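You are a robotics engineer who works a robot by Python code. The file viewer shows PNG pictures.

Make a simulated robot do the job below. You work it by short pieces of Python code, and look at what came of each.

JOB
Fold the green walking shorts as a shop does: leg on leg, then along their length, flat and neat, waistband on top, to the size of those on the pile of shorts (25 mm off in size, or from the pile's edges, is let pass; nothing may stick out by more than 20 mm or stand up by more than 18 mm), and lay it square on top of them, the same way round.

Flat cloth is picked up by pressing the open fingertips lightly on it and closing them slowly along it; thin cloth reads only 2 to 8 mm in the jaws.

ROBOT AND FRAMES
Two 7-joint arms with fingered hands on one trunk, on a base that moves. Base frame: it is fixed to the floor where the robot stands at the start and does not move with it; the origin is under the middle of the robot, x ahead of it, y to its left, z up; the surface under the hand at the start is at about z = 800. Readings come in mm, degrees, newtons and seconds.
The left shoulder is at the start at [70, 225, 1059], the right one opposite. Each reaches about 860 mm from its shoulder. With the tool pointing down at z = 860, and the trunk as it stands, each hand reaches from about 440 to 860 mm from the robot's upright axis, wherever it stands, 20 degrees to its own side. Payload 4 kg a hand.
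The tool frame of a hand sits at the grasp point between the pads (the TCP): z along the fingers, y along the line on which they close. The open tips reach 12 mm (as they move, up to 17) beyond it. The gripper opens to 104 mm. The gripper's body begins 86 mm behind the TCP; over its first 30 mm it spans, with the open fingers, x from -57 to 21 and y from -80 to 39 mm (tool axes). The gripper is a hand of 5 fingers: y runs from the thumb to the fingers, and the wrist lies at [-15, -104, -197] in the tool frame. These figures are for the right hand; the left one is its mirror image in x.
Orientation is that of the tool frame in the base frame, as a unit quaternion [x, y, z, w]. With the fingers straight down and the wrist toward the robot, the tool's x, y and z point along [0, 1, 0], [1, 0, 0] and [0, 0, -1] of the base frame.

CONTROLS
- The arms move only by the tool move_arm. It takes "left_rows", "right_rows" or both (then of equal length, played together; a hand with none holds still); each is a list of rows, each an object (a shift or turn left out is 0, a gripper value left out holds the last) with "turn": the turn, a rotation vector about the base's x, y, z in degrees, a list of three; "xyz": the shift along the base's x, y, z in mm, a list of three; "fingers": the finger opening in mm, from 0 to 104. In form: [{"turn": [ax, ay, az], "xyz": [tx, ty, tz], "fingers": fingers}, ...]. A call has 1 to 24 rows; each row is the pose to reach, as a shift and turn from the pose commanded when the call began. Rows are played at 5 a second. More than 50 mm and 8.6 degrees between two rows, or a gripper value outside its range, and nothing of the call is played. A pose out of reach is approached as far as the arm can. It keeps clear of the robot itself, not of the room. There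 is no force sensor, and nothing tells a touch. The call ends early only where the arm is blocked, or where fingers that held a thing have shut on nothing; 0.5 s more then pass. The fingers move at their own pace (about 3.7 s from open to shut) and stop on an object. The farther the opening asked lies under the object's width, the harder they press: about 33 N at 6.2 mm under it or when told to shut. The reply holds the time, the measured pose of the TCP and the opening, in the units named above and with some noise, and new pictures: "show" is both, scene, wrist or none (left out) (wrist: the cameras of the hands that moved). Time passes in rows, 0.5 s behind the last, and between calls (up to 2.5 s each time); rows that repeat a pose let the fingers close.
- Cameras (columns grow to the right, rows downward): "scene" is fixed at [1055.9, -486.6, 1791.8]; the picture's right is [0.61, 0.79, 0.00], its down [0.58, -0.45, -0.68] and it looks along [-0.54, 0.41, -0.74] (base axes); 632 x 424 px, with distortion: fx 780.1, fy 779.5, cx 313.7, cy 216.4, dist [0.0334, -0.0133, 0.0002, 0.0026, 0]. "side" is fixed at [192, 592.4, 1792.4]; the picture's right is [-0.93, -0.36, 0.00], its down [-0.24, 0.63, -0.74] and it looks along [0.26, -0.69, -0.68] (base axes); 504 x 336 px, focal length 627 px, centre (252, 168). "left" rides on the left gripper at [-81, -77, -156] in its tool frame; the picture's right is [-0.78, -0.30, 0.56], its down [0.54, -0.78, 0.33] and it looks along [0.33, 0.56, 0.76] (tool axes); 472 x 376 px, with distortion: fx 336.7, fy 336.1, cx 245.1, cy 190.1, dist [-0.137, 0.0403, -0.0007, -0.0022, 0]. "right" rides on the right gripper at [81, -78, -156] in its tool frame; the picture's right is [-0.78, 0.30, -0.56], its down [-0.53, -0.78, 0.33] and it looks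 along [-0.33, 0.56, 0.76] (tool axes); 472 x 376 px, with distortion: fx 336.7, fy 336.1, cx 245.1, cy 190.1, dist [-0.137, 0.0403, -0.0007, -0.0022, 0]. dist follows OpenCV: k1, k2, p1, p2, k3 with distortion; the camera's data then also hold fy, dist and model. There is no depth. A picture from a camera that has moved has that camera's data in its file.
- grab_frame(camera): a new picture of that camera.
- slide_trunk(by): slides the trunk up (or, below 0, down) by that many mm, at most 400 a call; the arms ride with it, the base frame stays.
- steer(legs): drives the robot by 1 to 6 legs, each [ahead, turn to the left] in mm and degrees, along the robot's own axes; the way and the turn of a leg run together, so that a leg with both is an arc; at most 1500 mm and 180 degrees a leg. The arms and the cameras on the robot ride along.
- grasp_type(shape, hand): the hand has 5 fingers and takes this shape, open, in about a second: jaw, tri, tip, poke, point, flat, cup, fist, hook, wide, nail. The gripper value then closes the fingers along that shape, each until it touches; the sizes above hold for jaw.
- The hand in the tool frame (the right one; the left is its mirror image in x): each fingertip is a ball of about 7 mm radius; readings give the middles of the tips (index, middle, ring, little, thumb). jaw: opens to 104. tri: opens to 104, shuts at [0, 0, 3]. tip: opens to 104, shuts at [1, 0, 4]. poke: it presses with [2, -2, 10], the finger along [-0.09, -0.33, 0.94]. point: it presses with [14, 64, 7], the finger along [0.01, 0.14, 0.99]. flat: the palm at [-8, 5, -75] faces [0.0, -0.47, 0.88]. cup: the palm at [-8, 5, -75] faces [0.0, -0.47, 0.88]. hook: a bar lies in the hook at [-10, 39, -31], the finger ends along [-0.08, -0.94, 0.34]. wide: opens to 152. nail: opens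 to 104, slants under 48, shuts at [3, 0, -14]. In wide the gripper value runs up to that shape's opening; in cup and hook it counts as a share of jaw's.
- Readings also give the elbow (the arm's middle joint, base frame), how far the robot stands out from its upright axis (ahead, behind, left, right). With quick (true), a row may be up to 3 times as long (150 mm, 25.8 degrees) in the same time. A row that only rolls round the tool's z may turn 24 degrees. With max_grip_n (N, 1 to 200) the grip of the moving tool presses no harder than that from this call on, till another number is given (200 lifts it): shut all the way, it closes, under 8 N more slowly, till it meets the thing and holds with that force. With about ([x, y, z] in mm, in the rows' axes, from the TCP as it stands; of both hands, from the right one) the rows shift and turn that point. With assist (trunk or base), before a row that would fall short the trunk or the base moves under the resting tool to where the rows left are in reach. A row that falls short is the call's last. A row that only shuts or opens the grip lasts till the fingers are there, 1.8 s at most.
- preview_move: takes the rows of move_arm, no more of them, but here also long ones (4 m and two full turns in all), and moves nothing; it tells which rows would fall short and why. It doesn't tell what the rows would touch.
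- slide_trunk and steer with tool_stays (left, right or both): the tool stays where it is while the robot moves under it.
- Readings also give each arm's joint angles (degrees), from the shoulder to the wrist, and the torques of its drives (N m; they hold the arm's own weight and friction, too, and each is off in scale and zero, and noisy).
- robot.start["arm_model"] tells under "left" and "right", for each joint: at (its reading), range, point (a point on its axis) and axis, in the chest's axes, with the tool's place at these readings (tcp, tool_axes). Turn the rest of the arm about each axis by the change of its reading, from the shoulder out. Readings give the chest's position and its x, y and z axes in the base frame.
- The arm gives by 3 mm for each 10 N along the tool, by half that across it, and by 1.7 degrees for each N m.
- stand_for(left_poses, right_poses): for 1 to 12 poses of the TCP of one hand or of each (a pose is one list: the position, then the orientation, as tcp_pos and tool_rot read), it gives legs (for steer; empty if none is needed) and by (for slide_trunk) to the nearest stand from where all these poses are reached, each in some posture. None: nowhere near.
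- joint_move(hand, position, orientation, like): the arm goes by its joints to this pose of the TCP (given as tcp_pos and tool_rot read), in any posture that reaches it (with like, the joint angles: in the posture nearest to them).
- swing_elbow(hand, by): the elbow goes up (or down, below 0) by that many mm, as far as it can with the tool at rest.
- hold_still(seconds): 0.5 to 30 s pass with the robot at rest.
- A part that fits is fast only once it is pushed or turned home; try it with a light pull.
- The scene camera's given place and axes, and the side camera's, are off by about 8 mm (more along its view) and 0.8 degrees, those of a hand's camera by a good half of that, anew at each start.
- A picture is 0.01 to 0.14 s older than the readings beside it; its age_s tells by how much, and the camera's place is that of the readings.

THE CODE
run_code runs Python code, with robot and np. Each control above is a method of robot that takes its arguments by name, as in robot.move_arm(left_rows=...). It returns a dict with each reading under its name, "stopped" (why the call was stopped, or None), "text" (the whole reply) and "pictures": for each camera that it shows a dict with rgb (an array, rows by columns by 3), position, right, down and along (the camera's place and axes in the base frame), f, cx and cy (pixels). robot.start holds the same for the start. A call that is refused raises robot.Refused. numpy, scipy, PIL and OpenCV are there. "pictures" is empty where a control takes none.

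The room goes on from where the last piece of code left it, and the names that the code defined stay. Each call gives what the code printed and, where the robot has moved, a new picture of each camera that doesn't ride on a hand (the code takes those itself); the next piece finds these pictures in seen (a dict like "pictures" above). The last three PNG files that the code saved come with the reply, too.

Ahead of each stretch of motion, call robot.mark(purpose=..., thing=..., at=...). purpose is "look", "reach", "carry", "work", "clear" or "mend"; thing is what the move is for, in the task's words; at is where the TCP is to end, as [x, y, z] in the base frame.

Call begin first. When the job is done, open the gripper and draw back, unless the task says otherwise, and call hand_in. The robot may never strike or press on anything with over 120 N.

Request:
begin()

```text
The code runs in /workdir/runs/start0.
clock: 0.0
left_tcp_pos: [602.9, 70.6, 1014.3]
left_tool_rot: [0.707, 0.708, 0.0, 0.0]
left_finger_gap: 103.6
left_shape: jaw
left_fingertips: [[-5.9, 58.0, 2.9], [10.6, 58.4, 3.5], [27.5, 60.7, -0.1], [42.8, 56.9, -18.6], [0.0, -59.5, 2.3]]
left_joint angles: [94.1, 24.2, -68.3, 91.4, 60.3, -96.6, 59.7]
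left_joint torques: [18.62, -0.32, 7.45, -0.46, -0.67, 0.48, 0.01]
left_elbow: [377.0, 344.0, 1088.0]
right_tcp_pos: [433.6, -426.9, 1053.6]
right_tool_rot: [0.708, 0.706, 0.0, 0.0]
right_finger_gap: 103.6
right_shape: jaw
right_fingertips: [[5.4, 57.9, 3.2], [-10.8, 59.3, 2.9], [-28.1, 59.7, 0.2], [-42.9, 57.5, -18.7], [0.1, -59.0, 2.2]]
right_joint angles: [22.3, 117.3, -5.2, 112.7, 108.6, -61.6, 20.5]
right_joint torques: [5.66, 12.56, 5.77, -3.54, -0.26, 0.77, 0.01]
right_elbow: [32.0, -519.0, 1205.0]
trunk travel left (down, up): [-554.0, 386.0]
robot x, y, heading: [-4.5, 1.8, 0.2]
stands out: [680.0, 270.0, 420.0, 600.0]
chest position: [0.2, -0.1, 1058.7]
chest axes: [[1.0, 0.0, -0.0001], [0.0, 1.0, 0.0001], [0.0001, -0.0001, 1.0]]
at 0 s; pictures: scene, side
```

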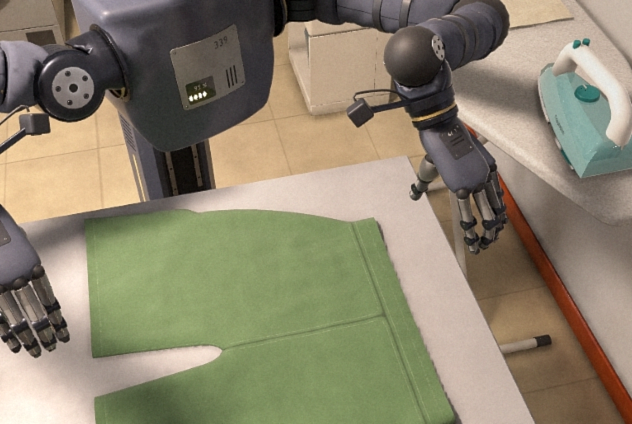

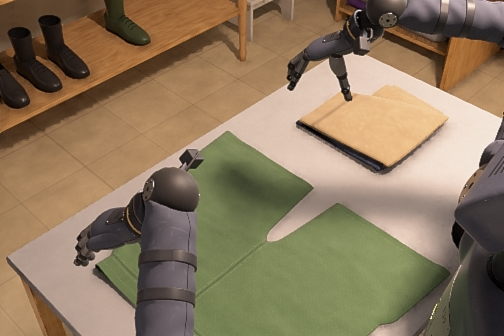

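```python
import numpy as np, cv2
from PIL import Image
print(robot.start.keys())
print(robot.start['arm_model'])
P={}
for c in ['scene','side','left','right']:
    r=robot.grab_frame(camera=c)
    p=r['pictures'][c]; P[c]=p
    print(c,{k:v for k,v in p.items() if k!='rgb'})
    im=Image.fromarray(p['rgb']); im.save(f'raw0_{c}.png')
for c in ['side','left','right']:
    im=Image.fromarray(P[c]['rgb']); im.resize((im.width*2,im.height*2),Image.LANCZOS).save(f'v_{c}.png')
```

```text
dict_keys(['stopped', 'text', 'clock', 'left_tcp_pos', 'left_tool_rot', 'left_finger_gap', 'left_shape', 'left_fingertips', 'left_joint angles', 'left_joint torques', 'left_elbow', 'right_tcp_pos', 'right_tool_rot', 'right_finger_gap', 'right_shape', 'right_fingertips', 'right_joint angles', 'right_joint torques', 'right_elbow', 'trunk travel left (down, up)', 'robot x, y, heading', 'stands out', 'chest position', 'chest axes', 'pictures', 'arm_model'])
{'left': {'at': [94.1, 24.24, -68.34, 91.42, 60.27, -96.64, 59.71], 'range': [[-66.0, 170.0], [-23.0, 147.0], [-147.0, 147.0], [2.0, 144.0], [-164.0, 164.0], [-115.0, 115.0], [-172.0, 172.0]], 'point': [[69.8, 155.1, 0.1], [69.8, 225.1, 0.0], [159.9, 265.8, 6.5], [377.1, 343.7, 29.5], [428.3, 266.4, 70.1], [498.2, 85.7, 153.1], [531.3, 85.7, 109.2]], 'axis': [[0.0, -1.0, 0.0001], [-0.0717, 0.0001, 0.9974], [-0.9095, -0.4105, -0.0653], [0.2177, -0.3366, -0.9161], [-0.3315, 0.8574, -0.3938], [-0.6892, -0.5051, -0.5196], [-0.6017, -0.0006, 0.7987]], 'slides': [False, False, False, False, False, False, False], 'tcp': [602.6, 70.8, -44.2], 'tool_axes': [[-0.0011, 1.0, -0.0001], [1.0, 0.0011, -0.0001], [-0.0001, -0.0001, -1.0]]}, 'right': {'at': [22.33, 117.3, -5.24, 112.68, 108.56, -61.56, 20.45], 'range': [[-66.0, 170.0], [-23.0, 147.0], [-147.0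, 147.0], [2.0, 144.0], [-164.0, 164.0], [-115.0, 115.0], [-172.0, 172.0]], 'point': [[69.8, -154.9, 0.1], [69.8, -224.9, 0.1], [52.6, -312.8, 42.1], [31.4, -518.9, 146.2], [129.3, -505.5, 167.9], [328.6, -441.4, 192.4], [361.8, -441.5, 148.5]], 'axis': [[0.0, -1.0, 0.0001], [-0.925, 0.0, -0.38], [-0.1743, -0.8886, 0.4243], [-0.2517, 0.4568, 0.8532], [0.9455, 0.3041, 0.1162], [0.2758, -0.9379, 0.2104], [0.6023, -0.002, -0.7982]], 'slides': [False, False, False, False, False, False, False], 'tcp': [433.2, -426.7, -4.8], 'tool_axes': [[0.0034, 1.0, 0.0001], [1.0, -0.0034, 0.0006], [0.0006, 0.0001, -1.0]]}}
scene {'position': array([1055.9, -486.6, 1791.8]), 'right': array([0.6099, 0.7925, 0.    ]), 'down': array([ 0.5846, -0.4499, -0.6752]), 'along': array([-0.5351,  0.4118, -0.7377]), 'f': 780.1, 'cx': 313.7, 'cy': 216.4, 'fy': 779.5, 'dist': array([ 0.0334, -0.0133,  0.0002,  0.0026,  0.    ]), 'model': 'radial', 'age_s': 0.106}
side {'position': array([ 192. ,  592.4, 1792.4]), 'right': array([-0.9333, -0.3592,  0.    ]), 'down': array([-0.2431,  0.6316, -0.7362]), 'along': array([ 0.2644, -0.6871, -0.6768]), 'f': 627.0, 'cx': 252.0, 'cy': 168.0, 'age_s': 0.102}
left {'position': array([ 525.9,  -11.6, 1171.3]), 'right': array([-0.2949, -0.777 , -0.556 ]), 'down': array([-0.7781,  0.533 , -0.3322]), 'along': array([ 0.5545,  0.3347, -0.7619]), 'f': 336.7, 'cx': 245.1, 'cy': 190.1, 'fy': 336.1, 'dist': array([-0.137 ,  0.0403, -0.0007, -0.0022,  0.    ]), 'model': 'radial', 'age_s': 0.042}
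right {'position': array([ 356.6, -345.2, 1208.2]), 'right': array([ 0.2942, -0.7765,  0.5572]), 'down': array([-0.7781, -0.5332, -0.3321]), 'along': array([ 0.555 , -0.3359, -0.761 ]), 'f': 336.7, 'cx': 245.1, 'cy': 190.1, 'fy': 336.1, 'dist': array([-0.137 ,  0.0403, -0.0007, -0.0022,  0.    ]), 'model': 'radial', 'age_s': 0.025}
at 0 s; pictures: v_side.png, v_left.png, v_right.png
```

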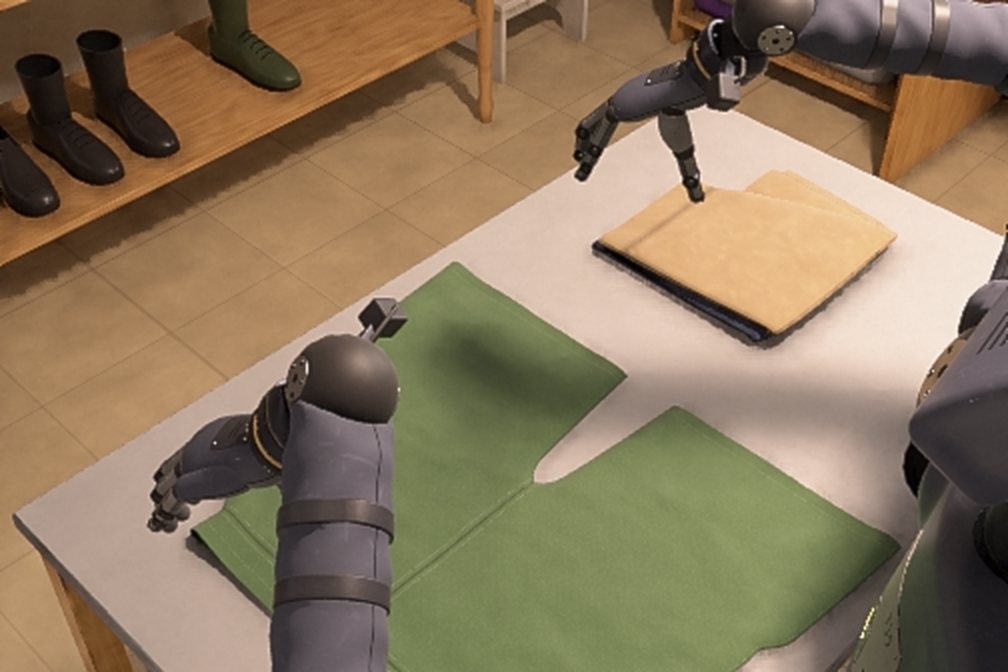

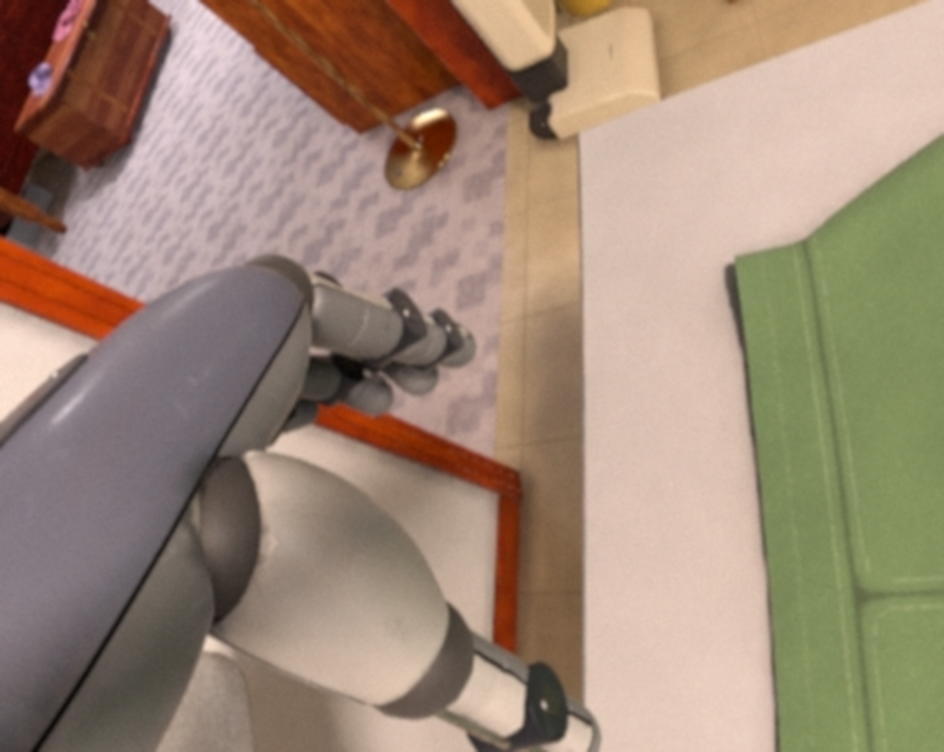

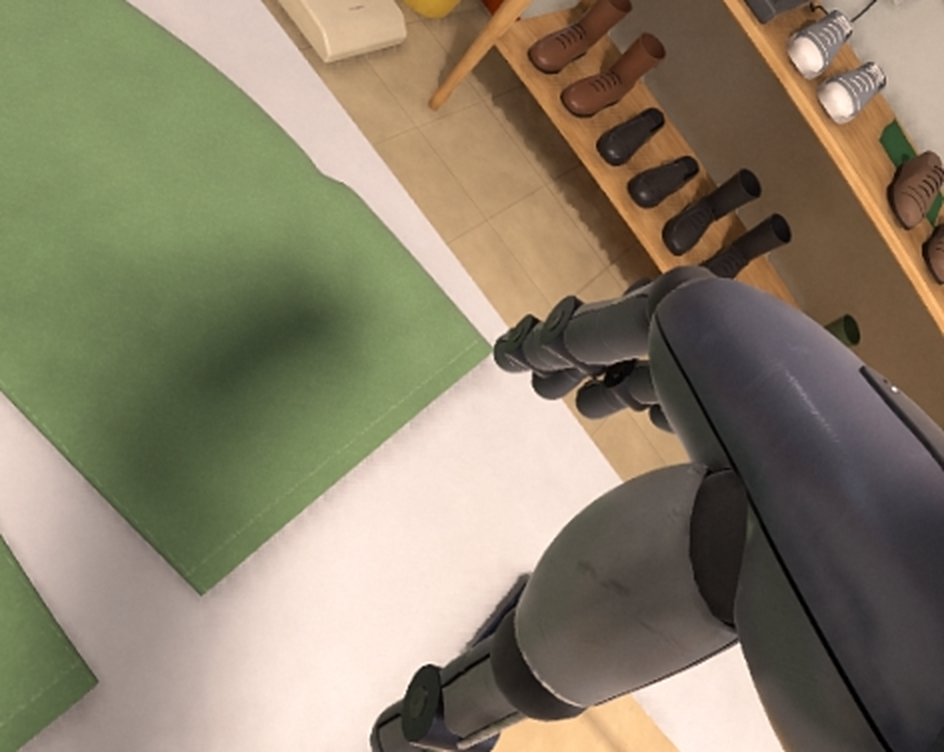

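```python
def proj(p,X):
    X=np.asarray(X,float); d=X-p['position']
    x=d@p['right']; y=d@p['down']; z=d@p['along']
    x=x/z; y=y/z
    if 'dist' in p and p['dist'] is not None:
        k1,k2,p1,p2,k3=p['dist']; r2=x*x+y*y
        r2c=np.minimum(r2,1.6)
        s=1+k1*r2c+k2*r2c**2+k3*r2c**3
        x,y=x*s+2*p1*x*y+p2*(r2+2*x*x), y*s+p1*(r2+2*y*y)+2*p2*x*y
    u=p['f']*x+p['cx']; v=p.get('fy',p['f'])*y+p['cy']
    return np.stack([np.where(z>0,u,-1e4),np.where(z>0,v,-1e4)],-1)
def ray(p,u,v):
    K=np.array([[p['f'],0,p['cx']],[0,p.get('fy',p['f']),p['cy']],[0,0,1.]])
    d=p.get('dist'); d=np.zeros(5) if d is None else np.array(d,float)
    x,y=cv2.undistortPointsIter(np.array([[[u,v]]],float),K,d,None,None,(3,50,1e-9))[0,0]
    r=x*p['right']+y*p['down']+p['along']; return r/np.linalg.norm(r)
def bp(p,u,v,z=800):
    r=ray(p,u,v); t=(z-p['position'][2])/r[2]; return p['position']+t*r
def tri(obs):
    A=np.zeros((3,3));b=np.zeros(3)
    for p,u,v in obs:
        r=ray(p,u,v);M=np.eye(3)-np.outer(r,r);A+=M;b+=M@p['position']
    X=np.linalg.solve(A,b)
    return X,[float(np.linalg.norm(np.cross(X-p['position'],ray(p,u,v)))) for p,u,v in obs]
def ortho(p,z=800,xr=(100,950),yr=(-900,350),s=1.0,grid=True):
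    # picture: up = +x, left = +y
    xs=np.arange(xr[1],xr[0],-1/s); ys=np.arange(yr[1],yr[0],-1/s)
    Y,X=np.meshgrid(ys,xs)
    uv=proj(p,np.stack([X,Y,np.full_like(X,z)],-1)).astype(np.float32)
    im=cv2.remap(np.ascontiguousarray(p['rgb']),uv[...,0],uv[...,1],cv2.INTER_CUBIC)
    if grid:
        ov=im.copy()
        for x in range(int(np.ceil(xr[0]/50)*50),xr[1],50):
            r=int(round((xr[1]-x)*s)); cv2.line(ov,(0,r),(im.shape[1],r),(0,0,255) if x%100==0 else (120,120,255),1)
        for y in range(int(np.ceil(yr[0]/50)*50),yr[1],50):
            c=int(round((yr[1]-y)*s)); cv2.line(ov,(c,0),(c,im.shape[0]),(0,0,255) if y%100==0 else (120,120,255),1)
        im=cv2.addWeighted(im,0.75,ov,0.25,0)
        for x in range(int(np.ceil(xr[0]/100)*100),xr[1],100):
            cv2.putText(im,str(x),(2,int((xr[1]-x)*s)-2),0,0.45,(255,0,0),1)
        for y in range(int(np.ceil(yr[0]/100)*100),yr[1],100):
            cv2.putText(im,str(y),(int((yr[1]-y)*s)+2,12),0,0.45,(255,0,0),1)
    return im
def save(im,n): Image.fromarray(im).save(n)
save(ortho(P['scene']),'o_scene.png'); save(ortho(P['side']),'o_side.png')
a=ortho(P['left']);b=ortho(P['right'])
m=(np.arange(a.shape[1])<400)[None,:,None]
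save(np.where(m,a,b),'o_hands.png')
```

```text
at 0 s; pictures: o_scene.png, o_side.png, o_hands.png
```

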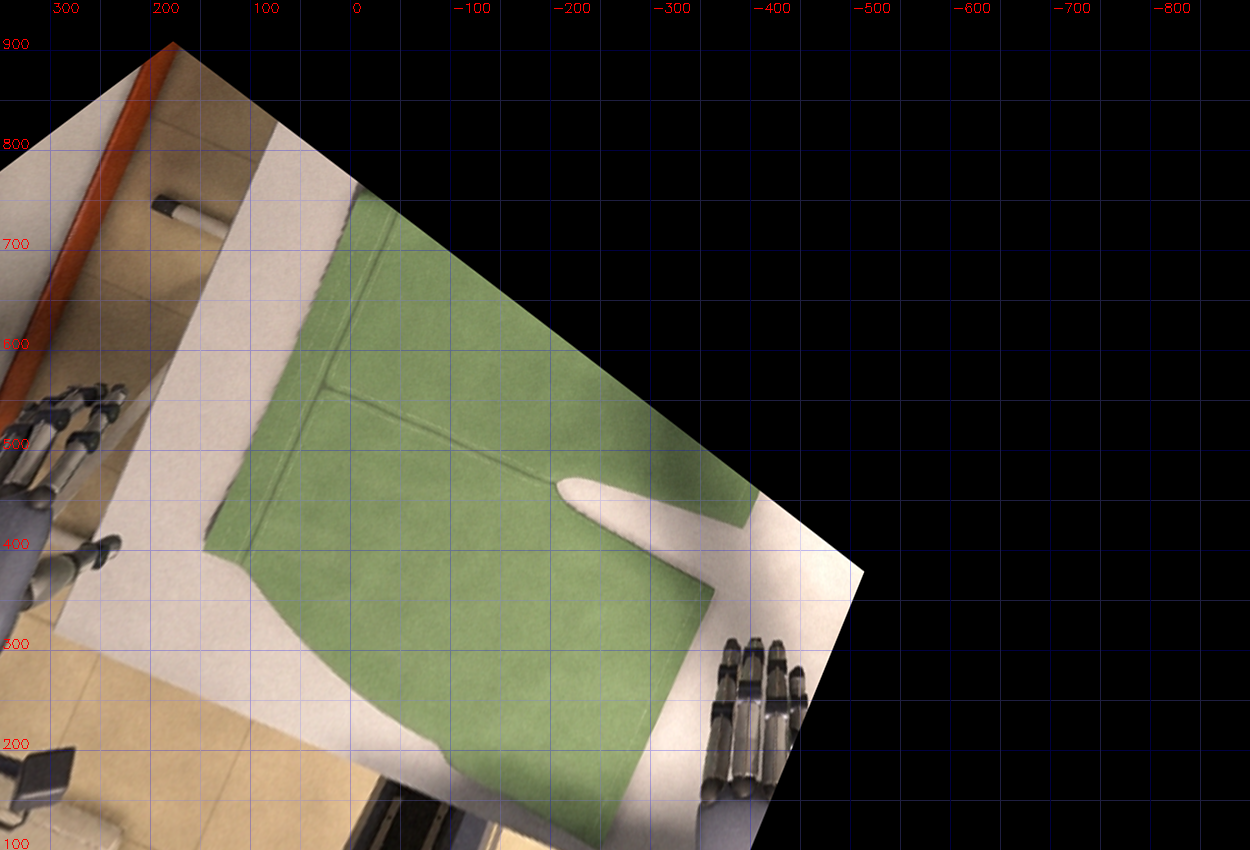

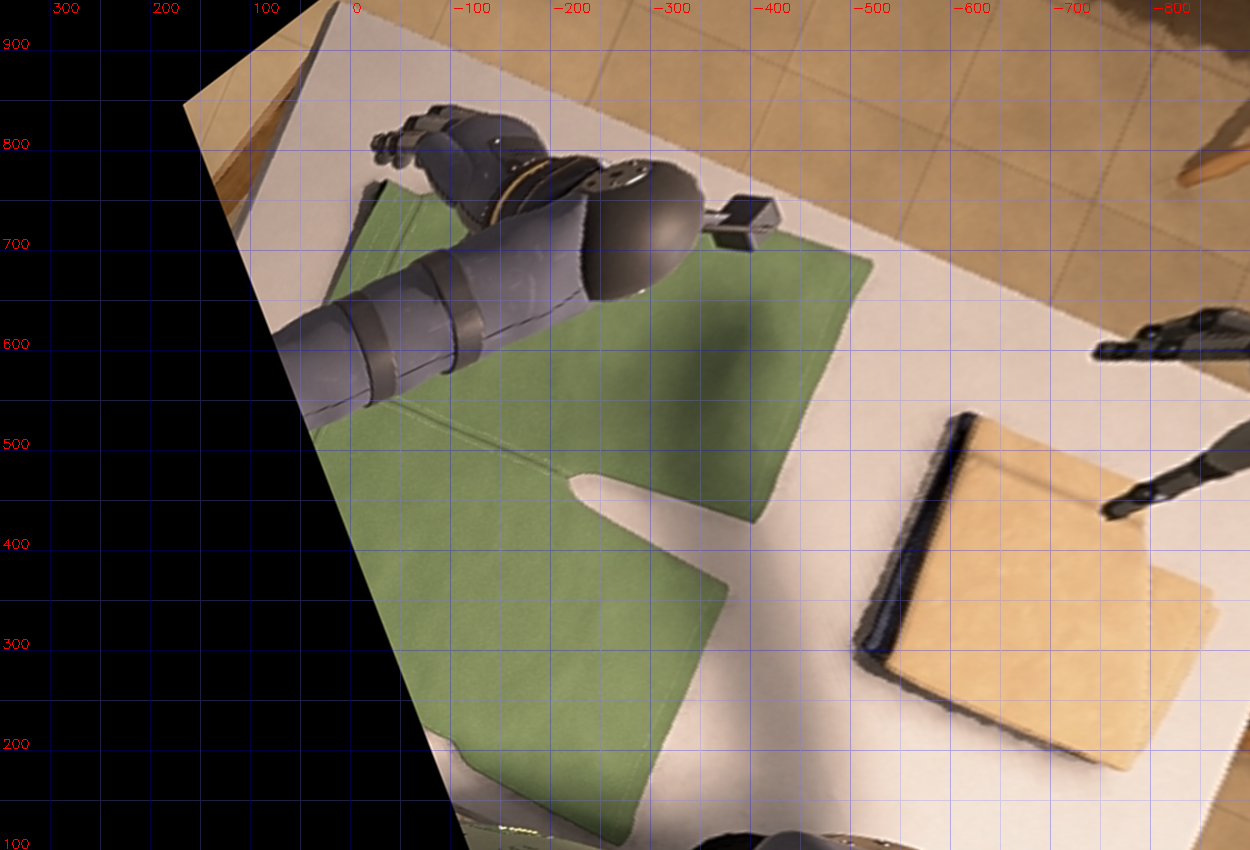

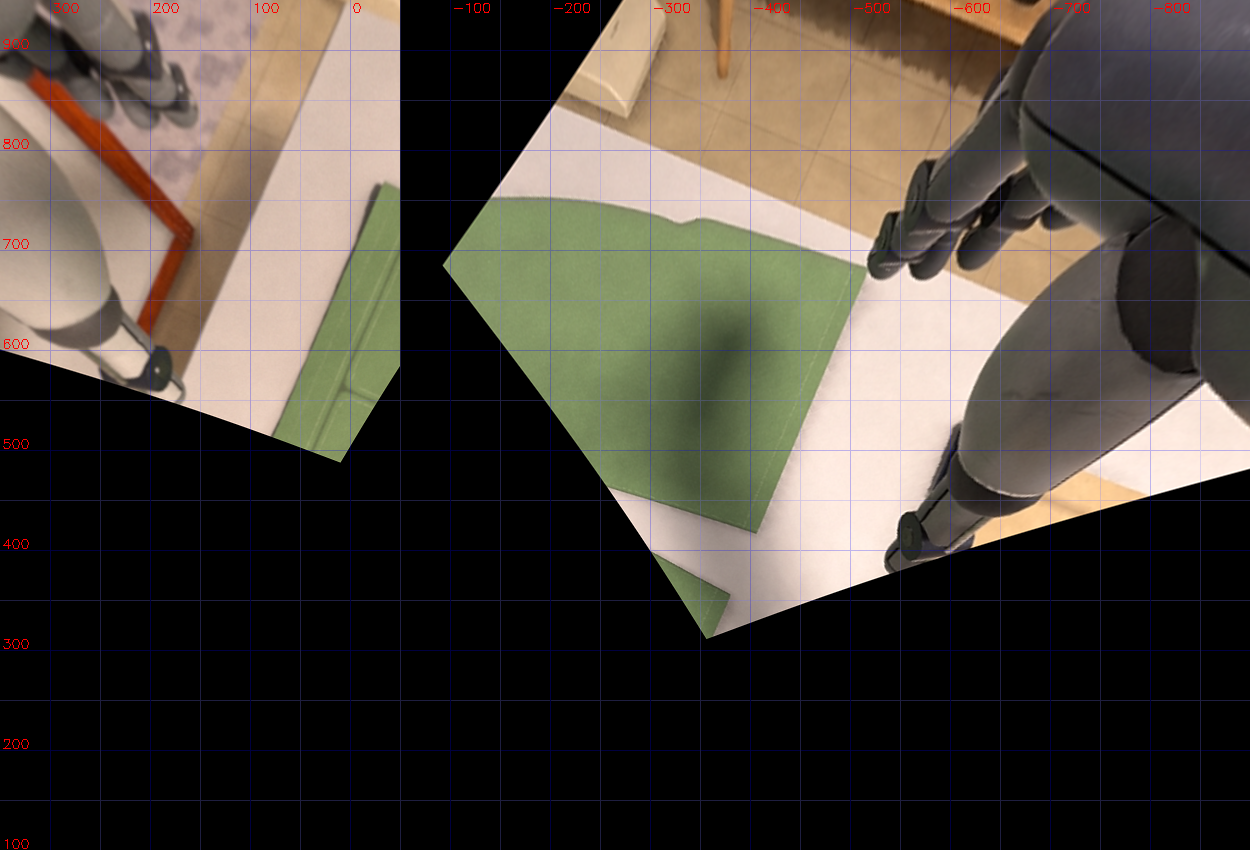

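```python
def avg(c,n=6):
    ps=[robot.grab_frame(camera=c)['pictures'][c] for _ in range(n)]
    p=dict(ps[-1]); p['rgb']=np.clip(np.mean([q['rgb'].astype(float) for q in ps],0)+.5,0,255).astype(np.uint8); 
    for k in ['position','right','down','along']: p[k]=np.mean([q[k] for q in ps],0)
    return p
for c in P: P[c]=avg(c)
def crop(p,x0,y0,x1,y1,k,name,g=None):
    im=cv2.resize(p['rgb'][y0:y1,x0:x1],None,fx=k,fy=k,interpolation=cv2.INTER_CUBIC)
    if g is not None:
        im=np.clip((im.astype(float)-g[0])*g[1],0,255).astype(np.uint8)
    save(im,name)
crop(P['side'],285,70,460,185,7,'a.png')
crop(P['side'],285,70,460,185,7,'b.png',(110,2.2))
crop(P['scene'],60,180,480,424,3,'c.png')
print(robot.grab_frame(camera='side')['clock'] if 'clock' in robot.grab_frame(camera='side') else '')
```

```text
at 0 s; pictures: a.png, b.png, c.png
```

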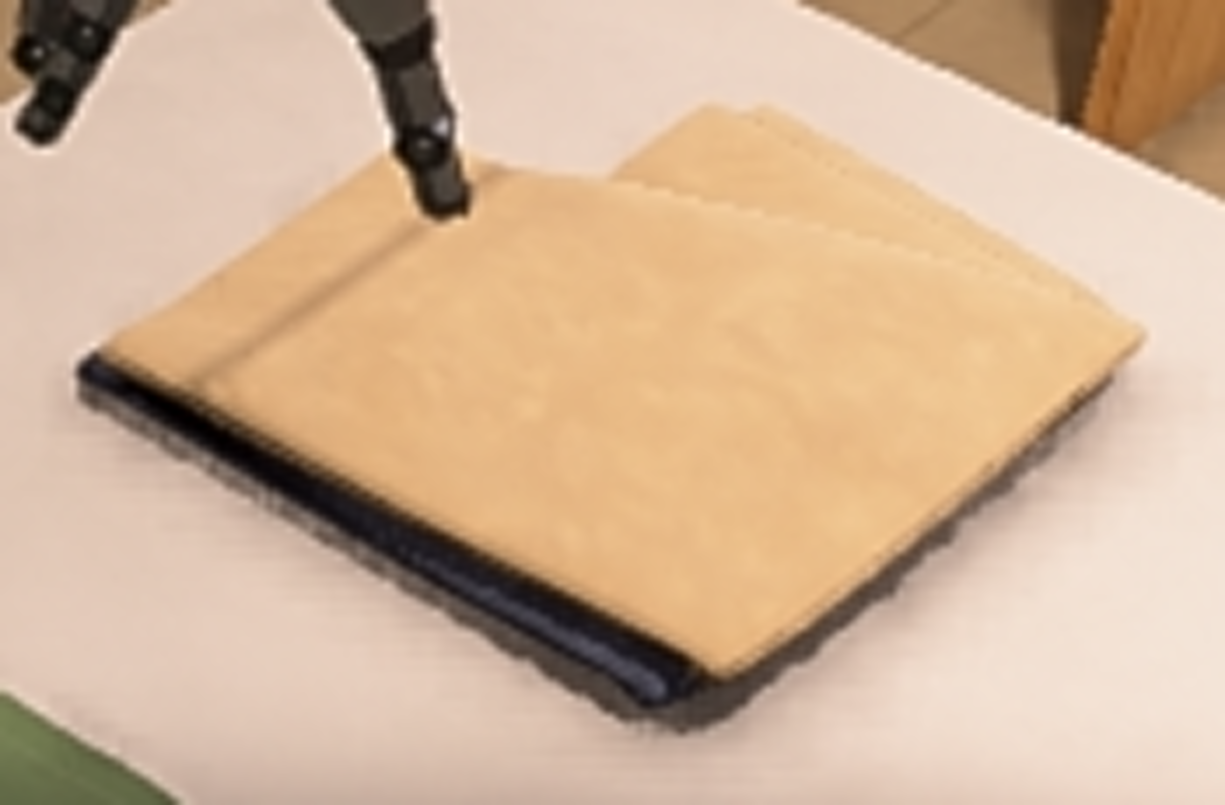

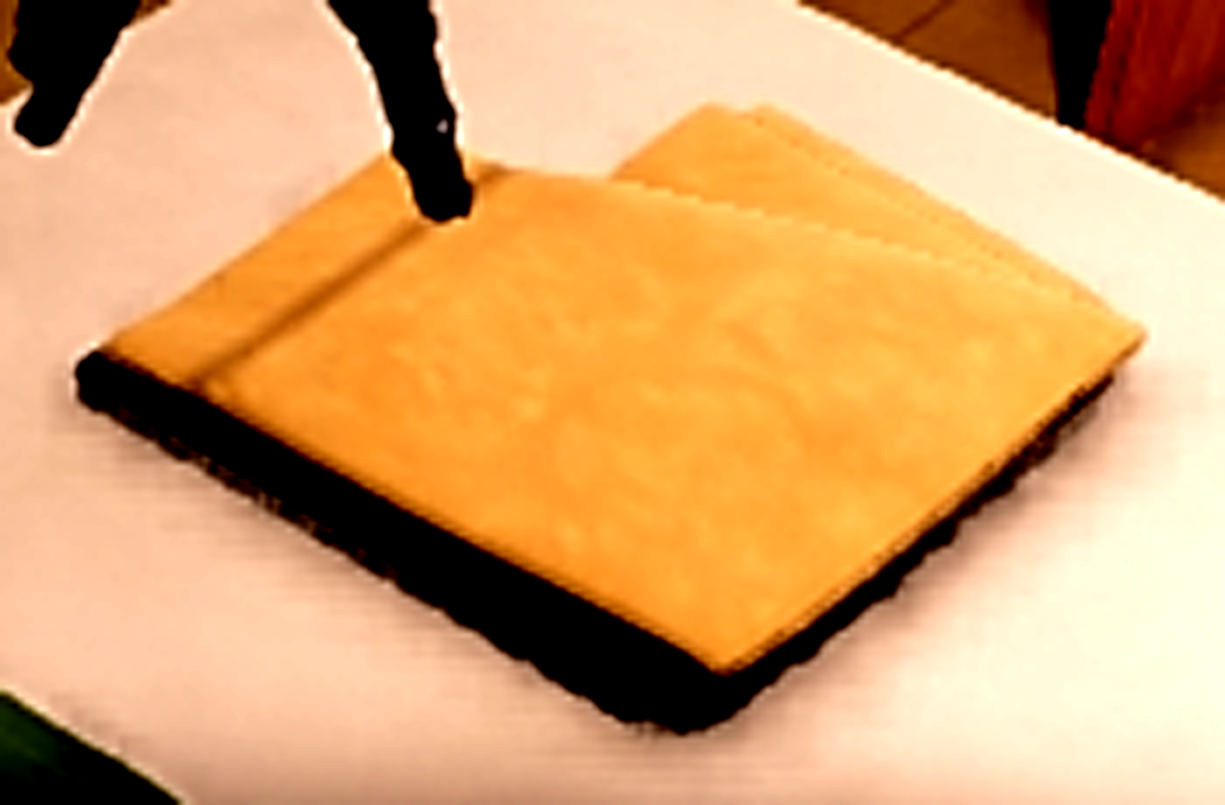

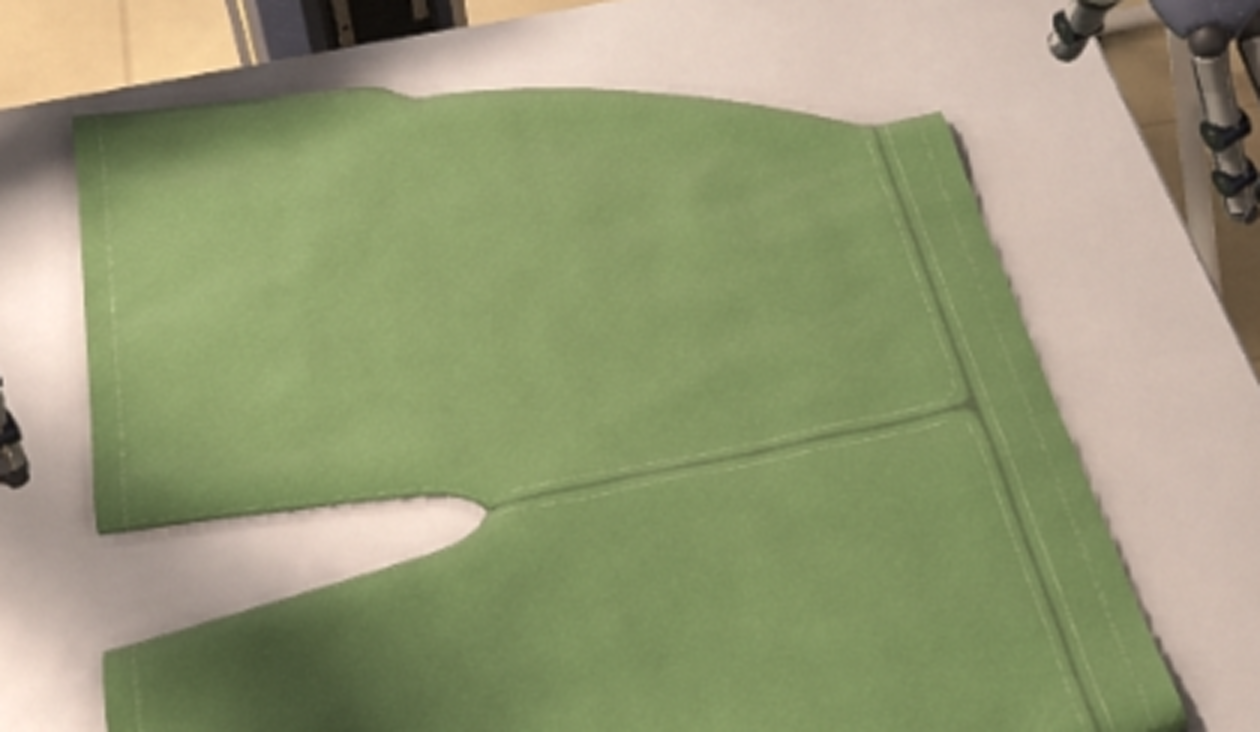

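```python
def cp(u,v,x0,y0,k): return (x0+(u+.5)/k-.5, y0+(v+.5)/k-.5)
# table edges
for c,pts in {'scene':[(0,225),(407,156),(535,423)],'side':[(8,258),(363,56),(503,127),(75,335)]}.items():
    print(c,[np.round(bp(P[c],*q,800)[:2]) for q in pts])
TH=np.radians(-23.0)
A=np.array([np.cos(TH),np.sin(TH),0]); L=np.array([-np.sin(TH),np.cos(TH),0]); Z=np.array([0,0,1.])
def T(X): X=np.asarray(X,float); return np.array([X@A,X@L,X[2]])
def B(a,l,z): return a*A+l*L+z*Z
pile={'waistL':(105,348),'nearL':(725,672),'nearR':(1143,333),'hemR1':(710,103),'hemR2':(770,107),'waistR':(405,138),'seamR':(508,170),'darkFarL':(80,375),'darkNearL':(660,705)}
for z in (810,830):
    print(z)
    for k,q in pile.items(): print('  ',k,np.round(T(bp(P['side'],*cp(*q,285,70,7),z))))
g={'hemNearOut':(73,117),'hemNearIn':(99,532),'crotch':(487,511),'hemFarIn':(104,652),'waistNear':(941,112),'seamT':(972,404),'kink':(415,98)}
for k,q in g.items(): print(k,np.round(T(bp(P['scene'],*cp(*q,60,180,3),803))))
def orthoT(p,z=803,ar=(100,950),lr=(-750,450),s=1.0,grid=True,step=50):
    xs=np.arange(ar[1],ar[0],-1/s); ys=np.arange(lr[1],lr[0],-1/s)
    Y,X=np.meshgrid(ys,xs)
    W=X[...,None]*A+Y[...,None]*L+z*Z
    uv=proj(p,W).astype(np.float32)
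    im=cv2.remap(np.ascontiguousarray(p['rgb']),uv[...,0],uv[...,1],cv2.INTER_CUBIC)
    if grid:
        ov=im.copy()
        for x in range(int(np.ceil(ar[0]/step)*step),ar[1],step):
            r=int(round((ar[1]-x)*s)); cv2.line(ov,(0,r),(im.shape[1],r),(0,0,255) if x%100==0 else (120,120,255),1)
        for y in range(int(np.ceil(lr[0]/step)*step),lr[1],step):
            c=int(round((lr[1]-y)*s)); cv2.line(ov,(c,0),(c,im.shape[0]),(0,0,255) if y%100==0 else (120,120,255),1)
        im=cv2.addWeighted(im,0.75,ov,0.25,0)
        for x in range(int(np.ceil(ar[0]/100)*100),ar[1],100):
            cv2.putText(im,str(x),(2,int((ar[1]-x)*s)-2),0,0.45,(255,0,0),1)
        for y in range(int(np.ceil(lr[0]/100)*100),lr[1],100):
            cv2.putText(im,str(y),(int((lr[1]-y)*s)+2,12),0,0.45,(255,0,0),1)
    return im
save(orthoT(P['scene']),'a.png'); save(orthoT(P['side'],lr=(-850,450)),'b.png'); save(orthoT(P['side'],828,(400,800),(-730,-300),2.4),'c.png')
```

```text
scene [array([  26., -368.]), array([322., 297.]), array([829.,  73.])]
side [array([944.,  13.]), array([ 452., -979.]), array([  45., -784.]), array([719., 118.])]
810
   waistL [ 728. -362.  810.]
   nearL [ 467. -374.  810.]
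   nearR [ 463. -631.  810.]
   hemR1 [ 660. -641.  810.]
   hemR2 [ 642. -655.  810.]
   waistR [ 731. -541.  810.]
   seamR [ 690. -551.  810.]
   darkFarL [ 725. -344.  810.]
   darkNearL [ 473. -346.  810.]
830
   waistL [ 712. -342.  830.]
   nearL [ 456. -354.  830.]
   nearR [ 453. -605.  830.]
   hemR1 [ 646. -615.  830.]
   hemR2 [ 628. -629.  830.]
   waistR [ 715. -517.  830.]
   seamR [ 675. -527.  830.]
   darkFarL [ 709. -325.  830.]
   darkNearL [ 462. -326.  830.]
hemNearOut [ 192. -190.  803.]
hemNearIn [ 476. -193.  803.]
crotch [512.  -7. 803.]
hemFarIn [ 543. -195.  803.]
waistNear [313. 291. 803.]
seamT [511. 245. 803.]
kink [227.   1. 803.]
at 0 s; pictures: a.png, b.png, c.png
```

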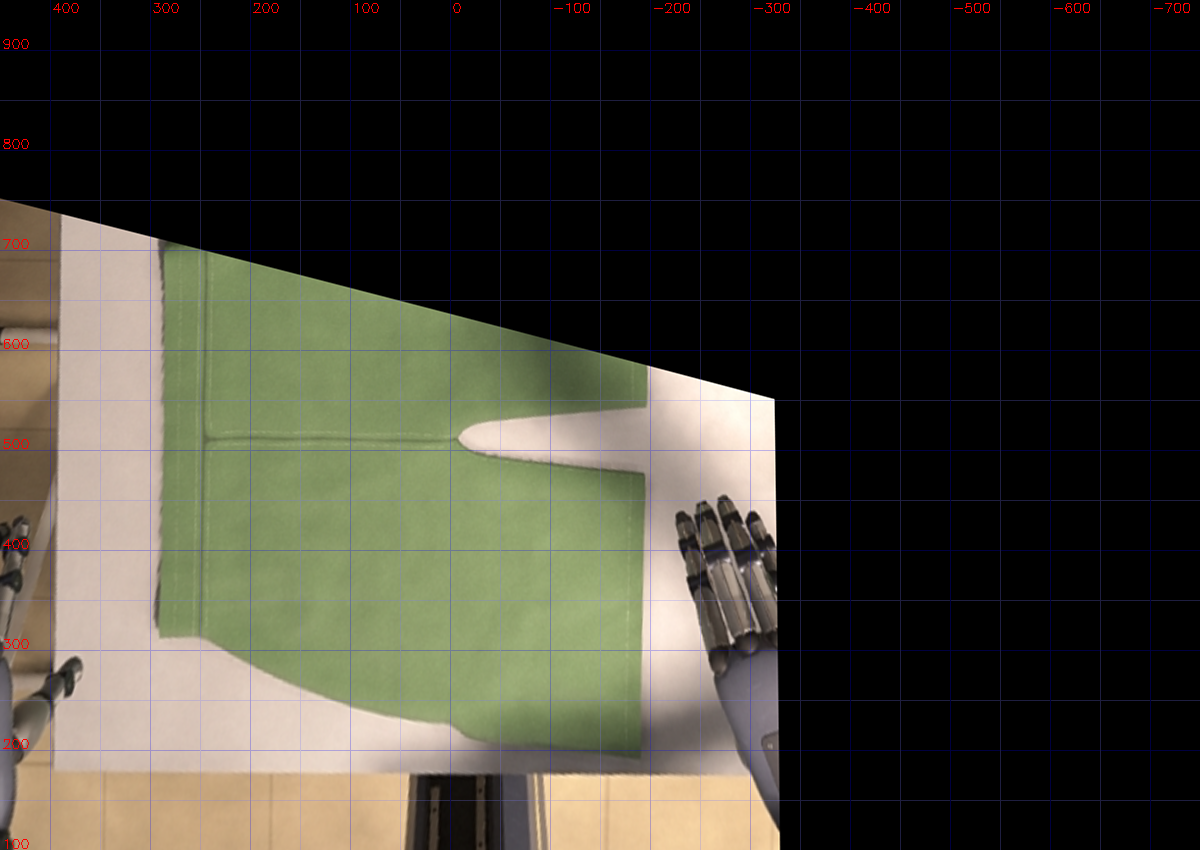

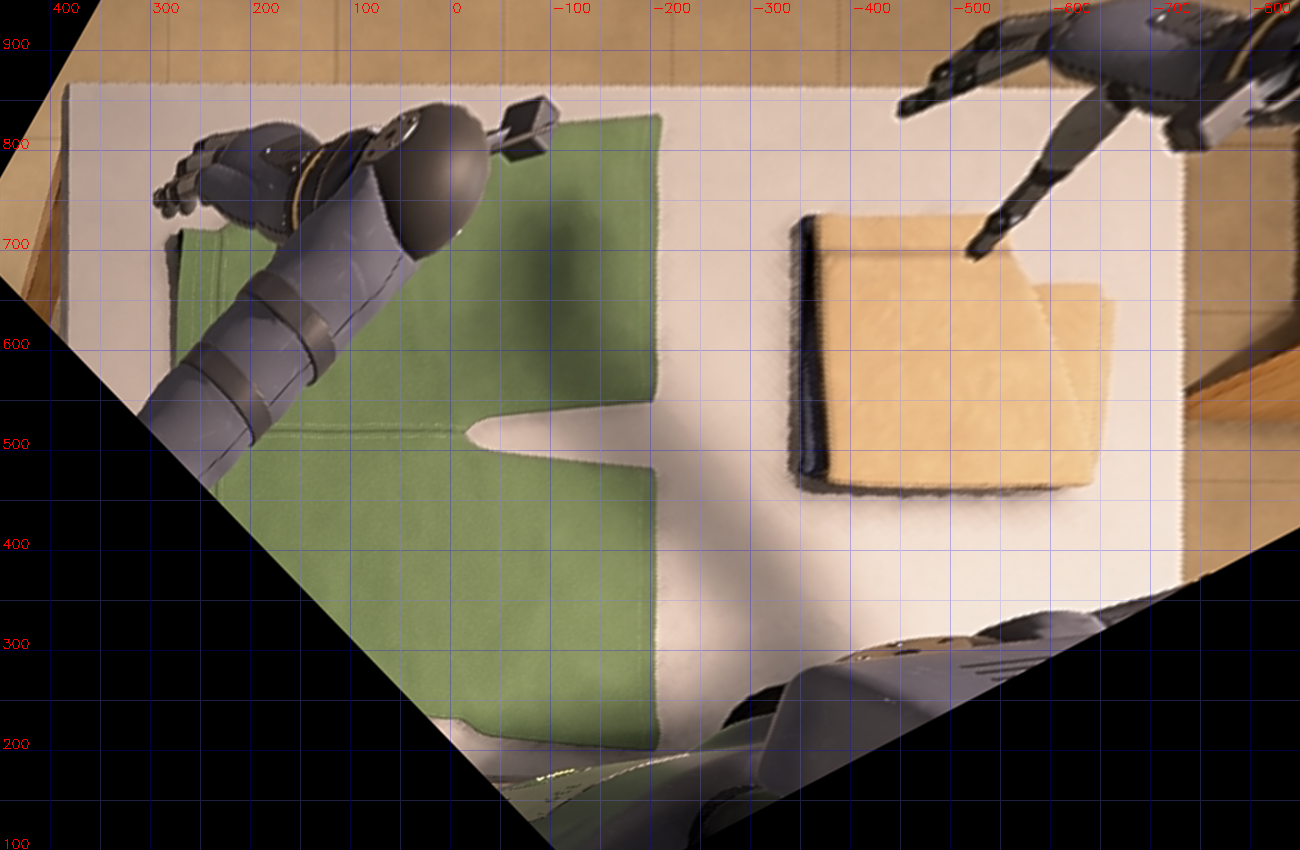

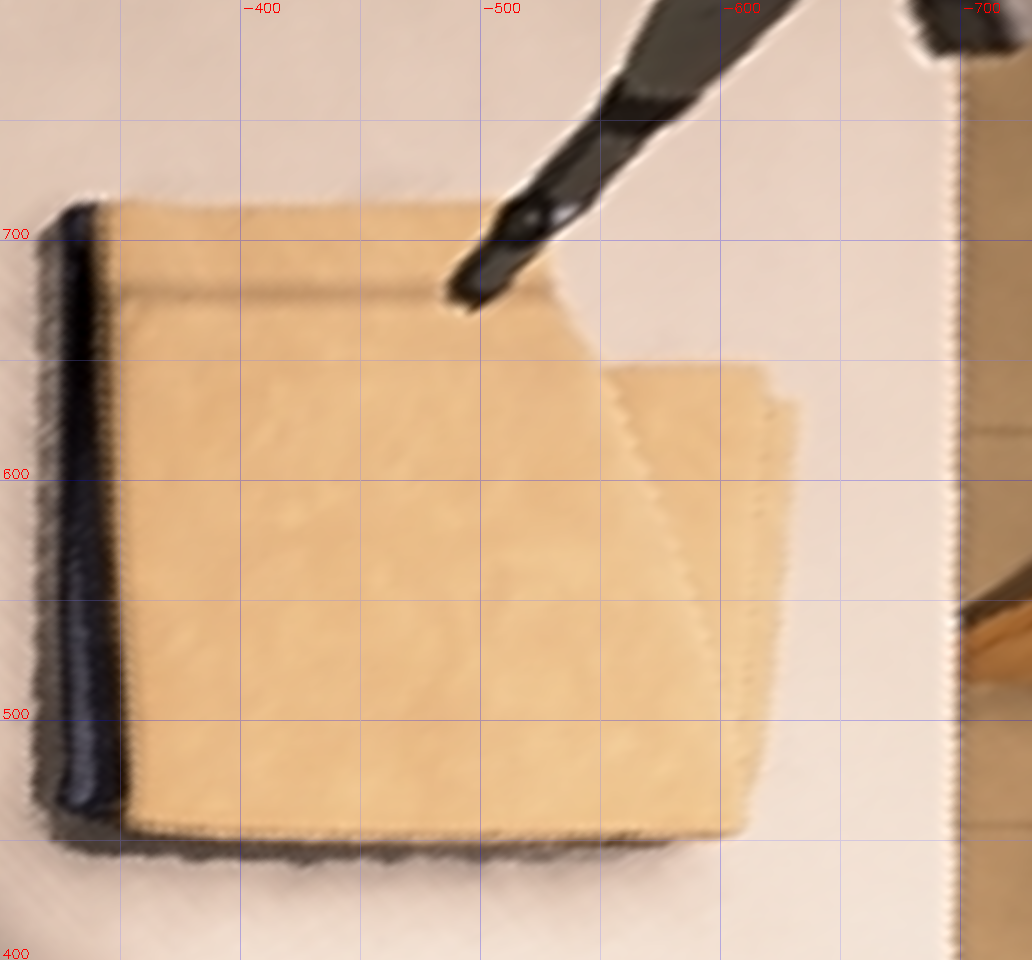

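```python
from scipy.spatial.transform import Rotation as Rot
from scipy.optimize import least_squares
for nm,q in {'cab1':(312,115),'cab2':(385,97),'cab3':(290,60),'floorTL':(0,60),'floorT':(280,30),'ironfoot':(545,342),'ironfoot2':(415,186)}.items():
    X=bp(P['scene'],*q,0); print(nm,np.round(X),np.round(T(X)))
for nm,q in {'board1':(630,222),'board2':(470,115),'board3':(545,190)}.items():
    X=bp(P['scene'],*q,880); print(nm,np.round(X),np.round(T(X)))
for nm,q in {'shelf1':(440,92),'shelf2':(337,20),'shoe':(243,61)}.items():
    X=bp(P['side'],*q,0); print(nm,np.round(X),np.round(T(X)))
AM=robot.start['arm_model']
def fk(h,q,full=False):
    m=AM[h]; R=np.eye(3); t=np.zeros(3); pts=[]
    for i in range(7):
        ax=np.array(m['axis'][i]); ax=ax/np.linalg.norm(ax); p=np.array(m['point'][i])
        pts.append(R@p+t)
        Ri=Rot.from_rotvec(ax*np.radians(q[i]-m['at'][i])).as_matrix()
        t=t+R@(p-Ri@p); R=R@Ri
    Rt=R@np.array(m['tool_axes']).T
    return (R@np.array(m['tcp'])+t,Rt,pts) if full else (R@np.array(m['tcp'])+t,Rt)
print(fk('left',AM['left']['at']))
im=Image.fromarray(P['scene']['rgb']).resize((1264,848),Image.LANCZOS); im.save('a.png')
import inspect
print([x for x in dir(robot) if not x.startswith('_')])
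```

```text
cab1 [-633.  805.    0.] [-897.  494.    0.]
cab2 [-551. 1075.    0.] [-927.  774.    0.]
cab3 [-940.  935.    0.] [-1230.   493.     0.]
floorTL [-1609.    60.     0.] [-1505.  -573.     0.]
floorT [-1123.  1021.     0.] [-1433.   501.     0.]
ironfoot [502. 728.   0.] [177. 866.   0.]
ironfoot2 [-150.  854.    0.] [-472.  727.    0.]
board1 [705. 407. 880.] [490. 650. 880.]
board2 [370. 395. 880.] [186. 508. 880.]
board3 [578. 356. 880.] [393. 554. 880.]
shelf1 [  235. -2066.     0.] [ 1023. -1810.     0.]
shelf2 [  888. -2561.     0.] [ 1818. -2010.     0.]
shoe [ 1230. -1976.     0.] [ 1905. -1338.     0.]
(array([602.6,  70.8, -44.2]), array([[-1.1e-03,  1.0e+00, -1.0e-04],
       [ 1.0e+00,  1.1e-03, -1.0e-04],
       [-1.0e-04, -1.0e-04, -1.0e+00]]))
['Refused', 'start']
at 0 s; pictures: a.png
```

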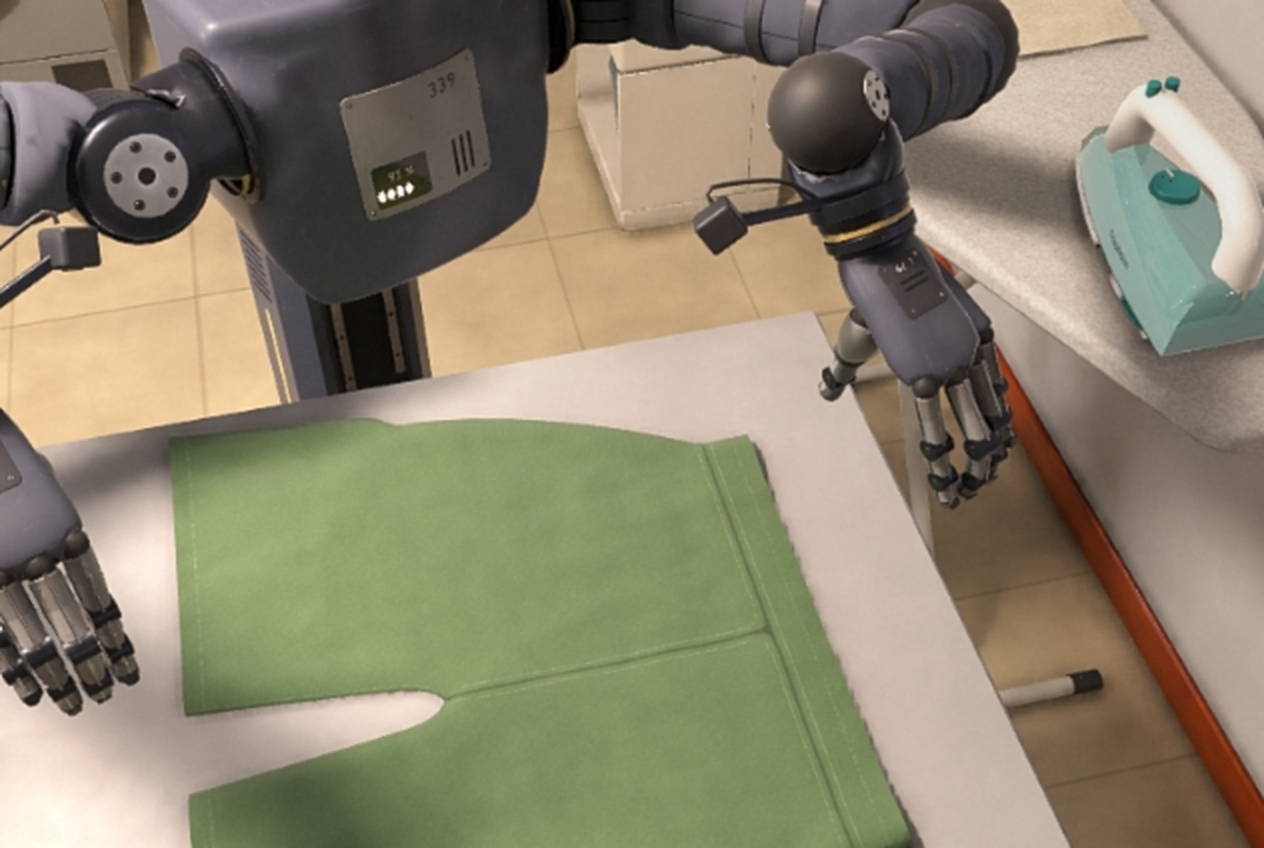

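```python
def Rz(d): return Rot.from_euler('z',d,degrees=True).as_matrix()
R0=np.array([[0,1,0],[1,0,0],[0,0,-1.]]).T
def toolR(yaw=0,tilt=0,roll=0):
    # yaw: closing axis (thumb->fingers) from table 'ahead'; tilt>0: fingers point toward +y side; roll about closing axis
    return Rz(-23+yaw)@Rot.from_euler('y',-tilt,degrees=True).as_matrix()@Rot.from_euler('x',roll,degrees=True).as_matrix()@R0
def quat(R): return Rot.from_matrix(R).as_quat()
def ik(h,pos,R,base,q0=None,tries=6):
    # base=(a,l,heading rel. table,chest z)
    c=B(base[0],base[1],base[3]); Rb=Rz(-23+base[2])
    p=Rb.T@(pos-c); Rr=Rb.T@R
    rg=np.array(AM[h]['range']); mid=rg.mean(1); hw=(rg[:,1]-rg[:,0])/2
    def f(q):
        t,Rt=fk(h,q)
        return np.r_[(t-p),200*Rot.from_matrix(Rt@Rr.T).as_rotvec(),0.6*((q-mid)/hw)**3]
    best=None; rs=np.random.RandomState(0)
    for k in range(tries):
        s=np.array(q0 if (q0 is not None and k==0) else (AM[h]['at'] if k<=1 else mid+hw*rs.uniform(-.7,.7,7)),float)
        o=least_squares(f,np.clip(s,rg[:,0]+1,rg[:,1]-1),bounds=(rg[:,0],rg[:,1]),max_nfev=60)
        if best is None or o.cost<best.cost-1e-4: best=o
    q=best.x; e=np.linalg.norm(best.fun[:6]); t,Rt,pts=fk(h,q,True)
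    return q,e,float(np.min(np.minimum(q-rg[:,0],rg[:,1]-q))),T(Rb@pts[3]+c)
def show(h,a,l,z,R,base,lab='',q0=None,tries=3):
    q,e,m,el=ik(h,B(a,l,z),R,base,q0,tries); print(lab,h,(a,l,z),'err %.1f margin %.0f'%(e,m),np.round(q),'elbow',np.round(el)); return q
print(np.round(toolR(0,30),2), np.round(toolR(0,0,20),2))
b1=(-258,-109,23,1059)
show('left',330,265,812,toolR(),b1,'grasp1'); show('right',215,-165,812,toolR(),b1,'grasp1')
b2=(0,0,23,1059)
for t in (0,-15):
    show('left',695,265,818,toolR(0,t),b2,'rel1'); show('right',810,-165,818,toolR(0,t),b2,'rel1')
for b in [(0,0,23,1059),(0,-150,45,1059),(20,-250,50,1059)]:
    print(b)
    show('left',545,30,815,toolR(90),b,'g2 +90');show('left',545,30,815,toolR(-90),b,'g2 -90'); show('right',755,30,815,toolR(90),b,'g2')
print(T(bp(P['scene'],575,45,1050)),T(bp(P['scene'],540,80,950)))
```

```text
[[ 0.39  0.8   0.46]
 [ 0.92 -0.34 -0.2 ]
 [ 0.    0.5  -0.87]] [[ 0.37  0.92  0.13]
 [ 0.86 -0.39  0.31]
 [ 0.34  0.   -0.94]]
grasp1 left (330, 265, 812) err 0.0 margin 52 [ 74.  29. -71.  75.  60. -62.  23.] elbow [-71. 368. 981.]
grasp1 right (215, -165, 812) err 0.0 margin 2 [  44.   57.  -52.  142.   34. -107.   86.] elbow [ 130. -479.  927.]
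rel1 left (695, 265, 818) err 0.0 margin 22 [ 81.  -1. -76.  39.  62. -56.  18.] elbow [ 286.  341. 1012.]
rel1 right (810, -165, 818) err 0.0 margin 52 [ 71.  54. -66.  67.  55. -63.  38.] elbow [ 437. -336. 1000.]
rel1 left (695, 265, 818) err 20.1 margin 5 [ 87. -16. -81.   7.  80. -62.   0.] elbow [ 306.  257. 1045.]
rel1 right (810, -165, 818) err 0.0 margin 41 [ 79.  43. -67.  44.  65. -74.  23.] elbow [ 465. -276. 1018.]
(0, 0, 23, 1059)
g2 +90 left (545, 30, 815) err 37.5 margin 0 [  84.  -23.  -90.   56.   61. -111.  141.] elbow [ 305.  214. 1029.]
g2 -90 left (545, 30, 815) err 0.0 margin 15 [ 78.  -8. -78.  51. 103. -73. -59.] elbow [295. 297. 999.]
g2 right (755, 30, 815) err 0.0 margin 28 [ 77.  25. -55.  30.  93. -80. -69.] elbow [ 478. -179. 1002.]
(0, -150, 45, 1059)
g2 +90 left (545, 30, 815) err 62.6 margin 0 [ 83. -23. -90.  62.  53. -99. 125.] elbow [ 202.  162. 1024.]
g2 -90 left (545, 30, 815) err 32.1 margin 0 [ 85. -23. -90.  30. 122. -76. -86.] elbow [ 203.  163. 1032.]
g2 right (755, 30, 815) err 0.0 margin 39 [ 64.  46. -42.  52.  86. -76. -50.] elbow [ 526. -262.  968.]
(20, -250, 50, 1059)
g2 +90 left (545, 30, 815) err 39.0 margin 0 [ 83. -23. -90.  55.  50. -97. 115.] elbow [ 194.   79. 1025.]
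g2 -90 left (545, 30, 815) err 39.4 margin 0 [ 85. -23. -90.  22. 123. -82. -97.] elbow [ 195.   79. 1035.]
g2 right (755, 30, 815) err 0.0 margin 45 [ 69.  43. -51.  50.  87. -70. -44.] elbow [ 555. -296.  981.]
[ 249.88130193  633.59093688 1050.        ] [204.83092159 618.10845538 950.        ]
at 0 s; pictures: none, as the robot has not moved
```

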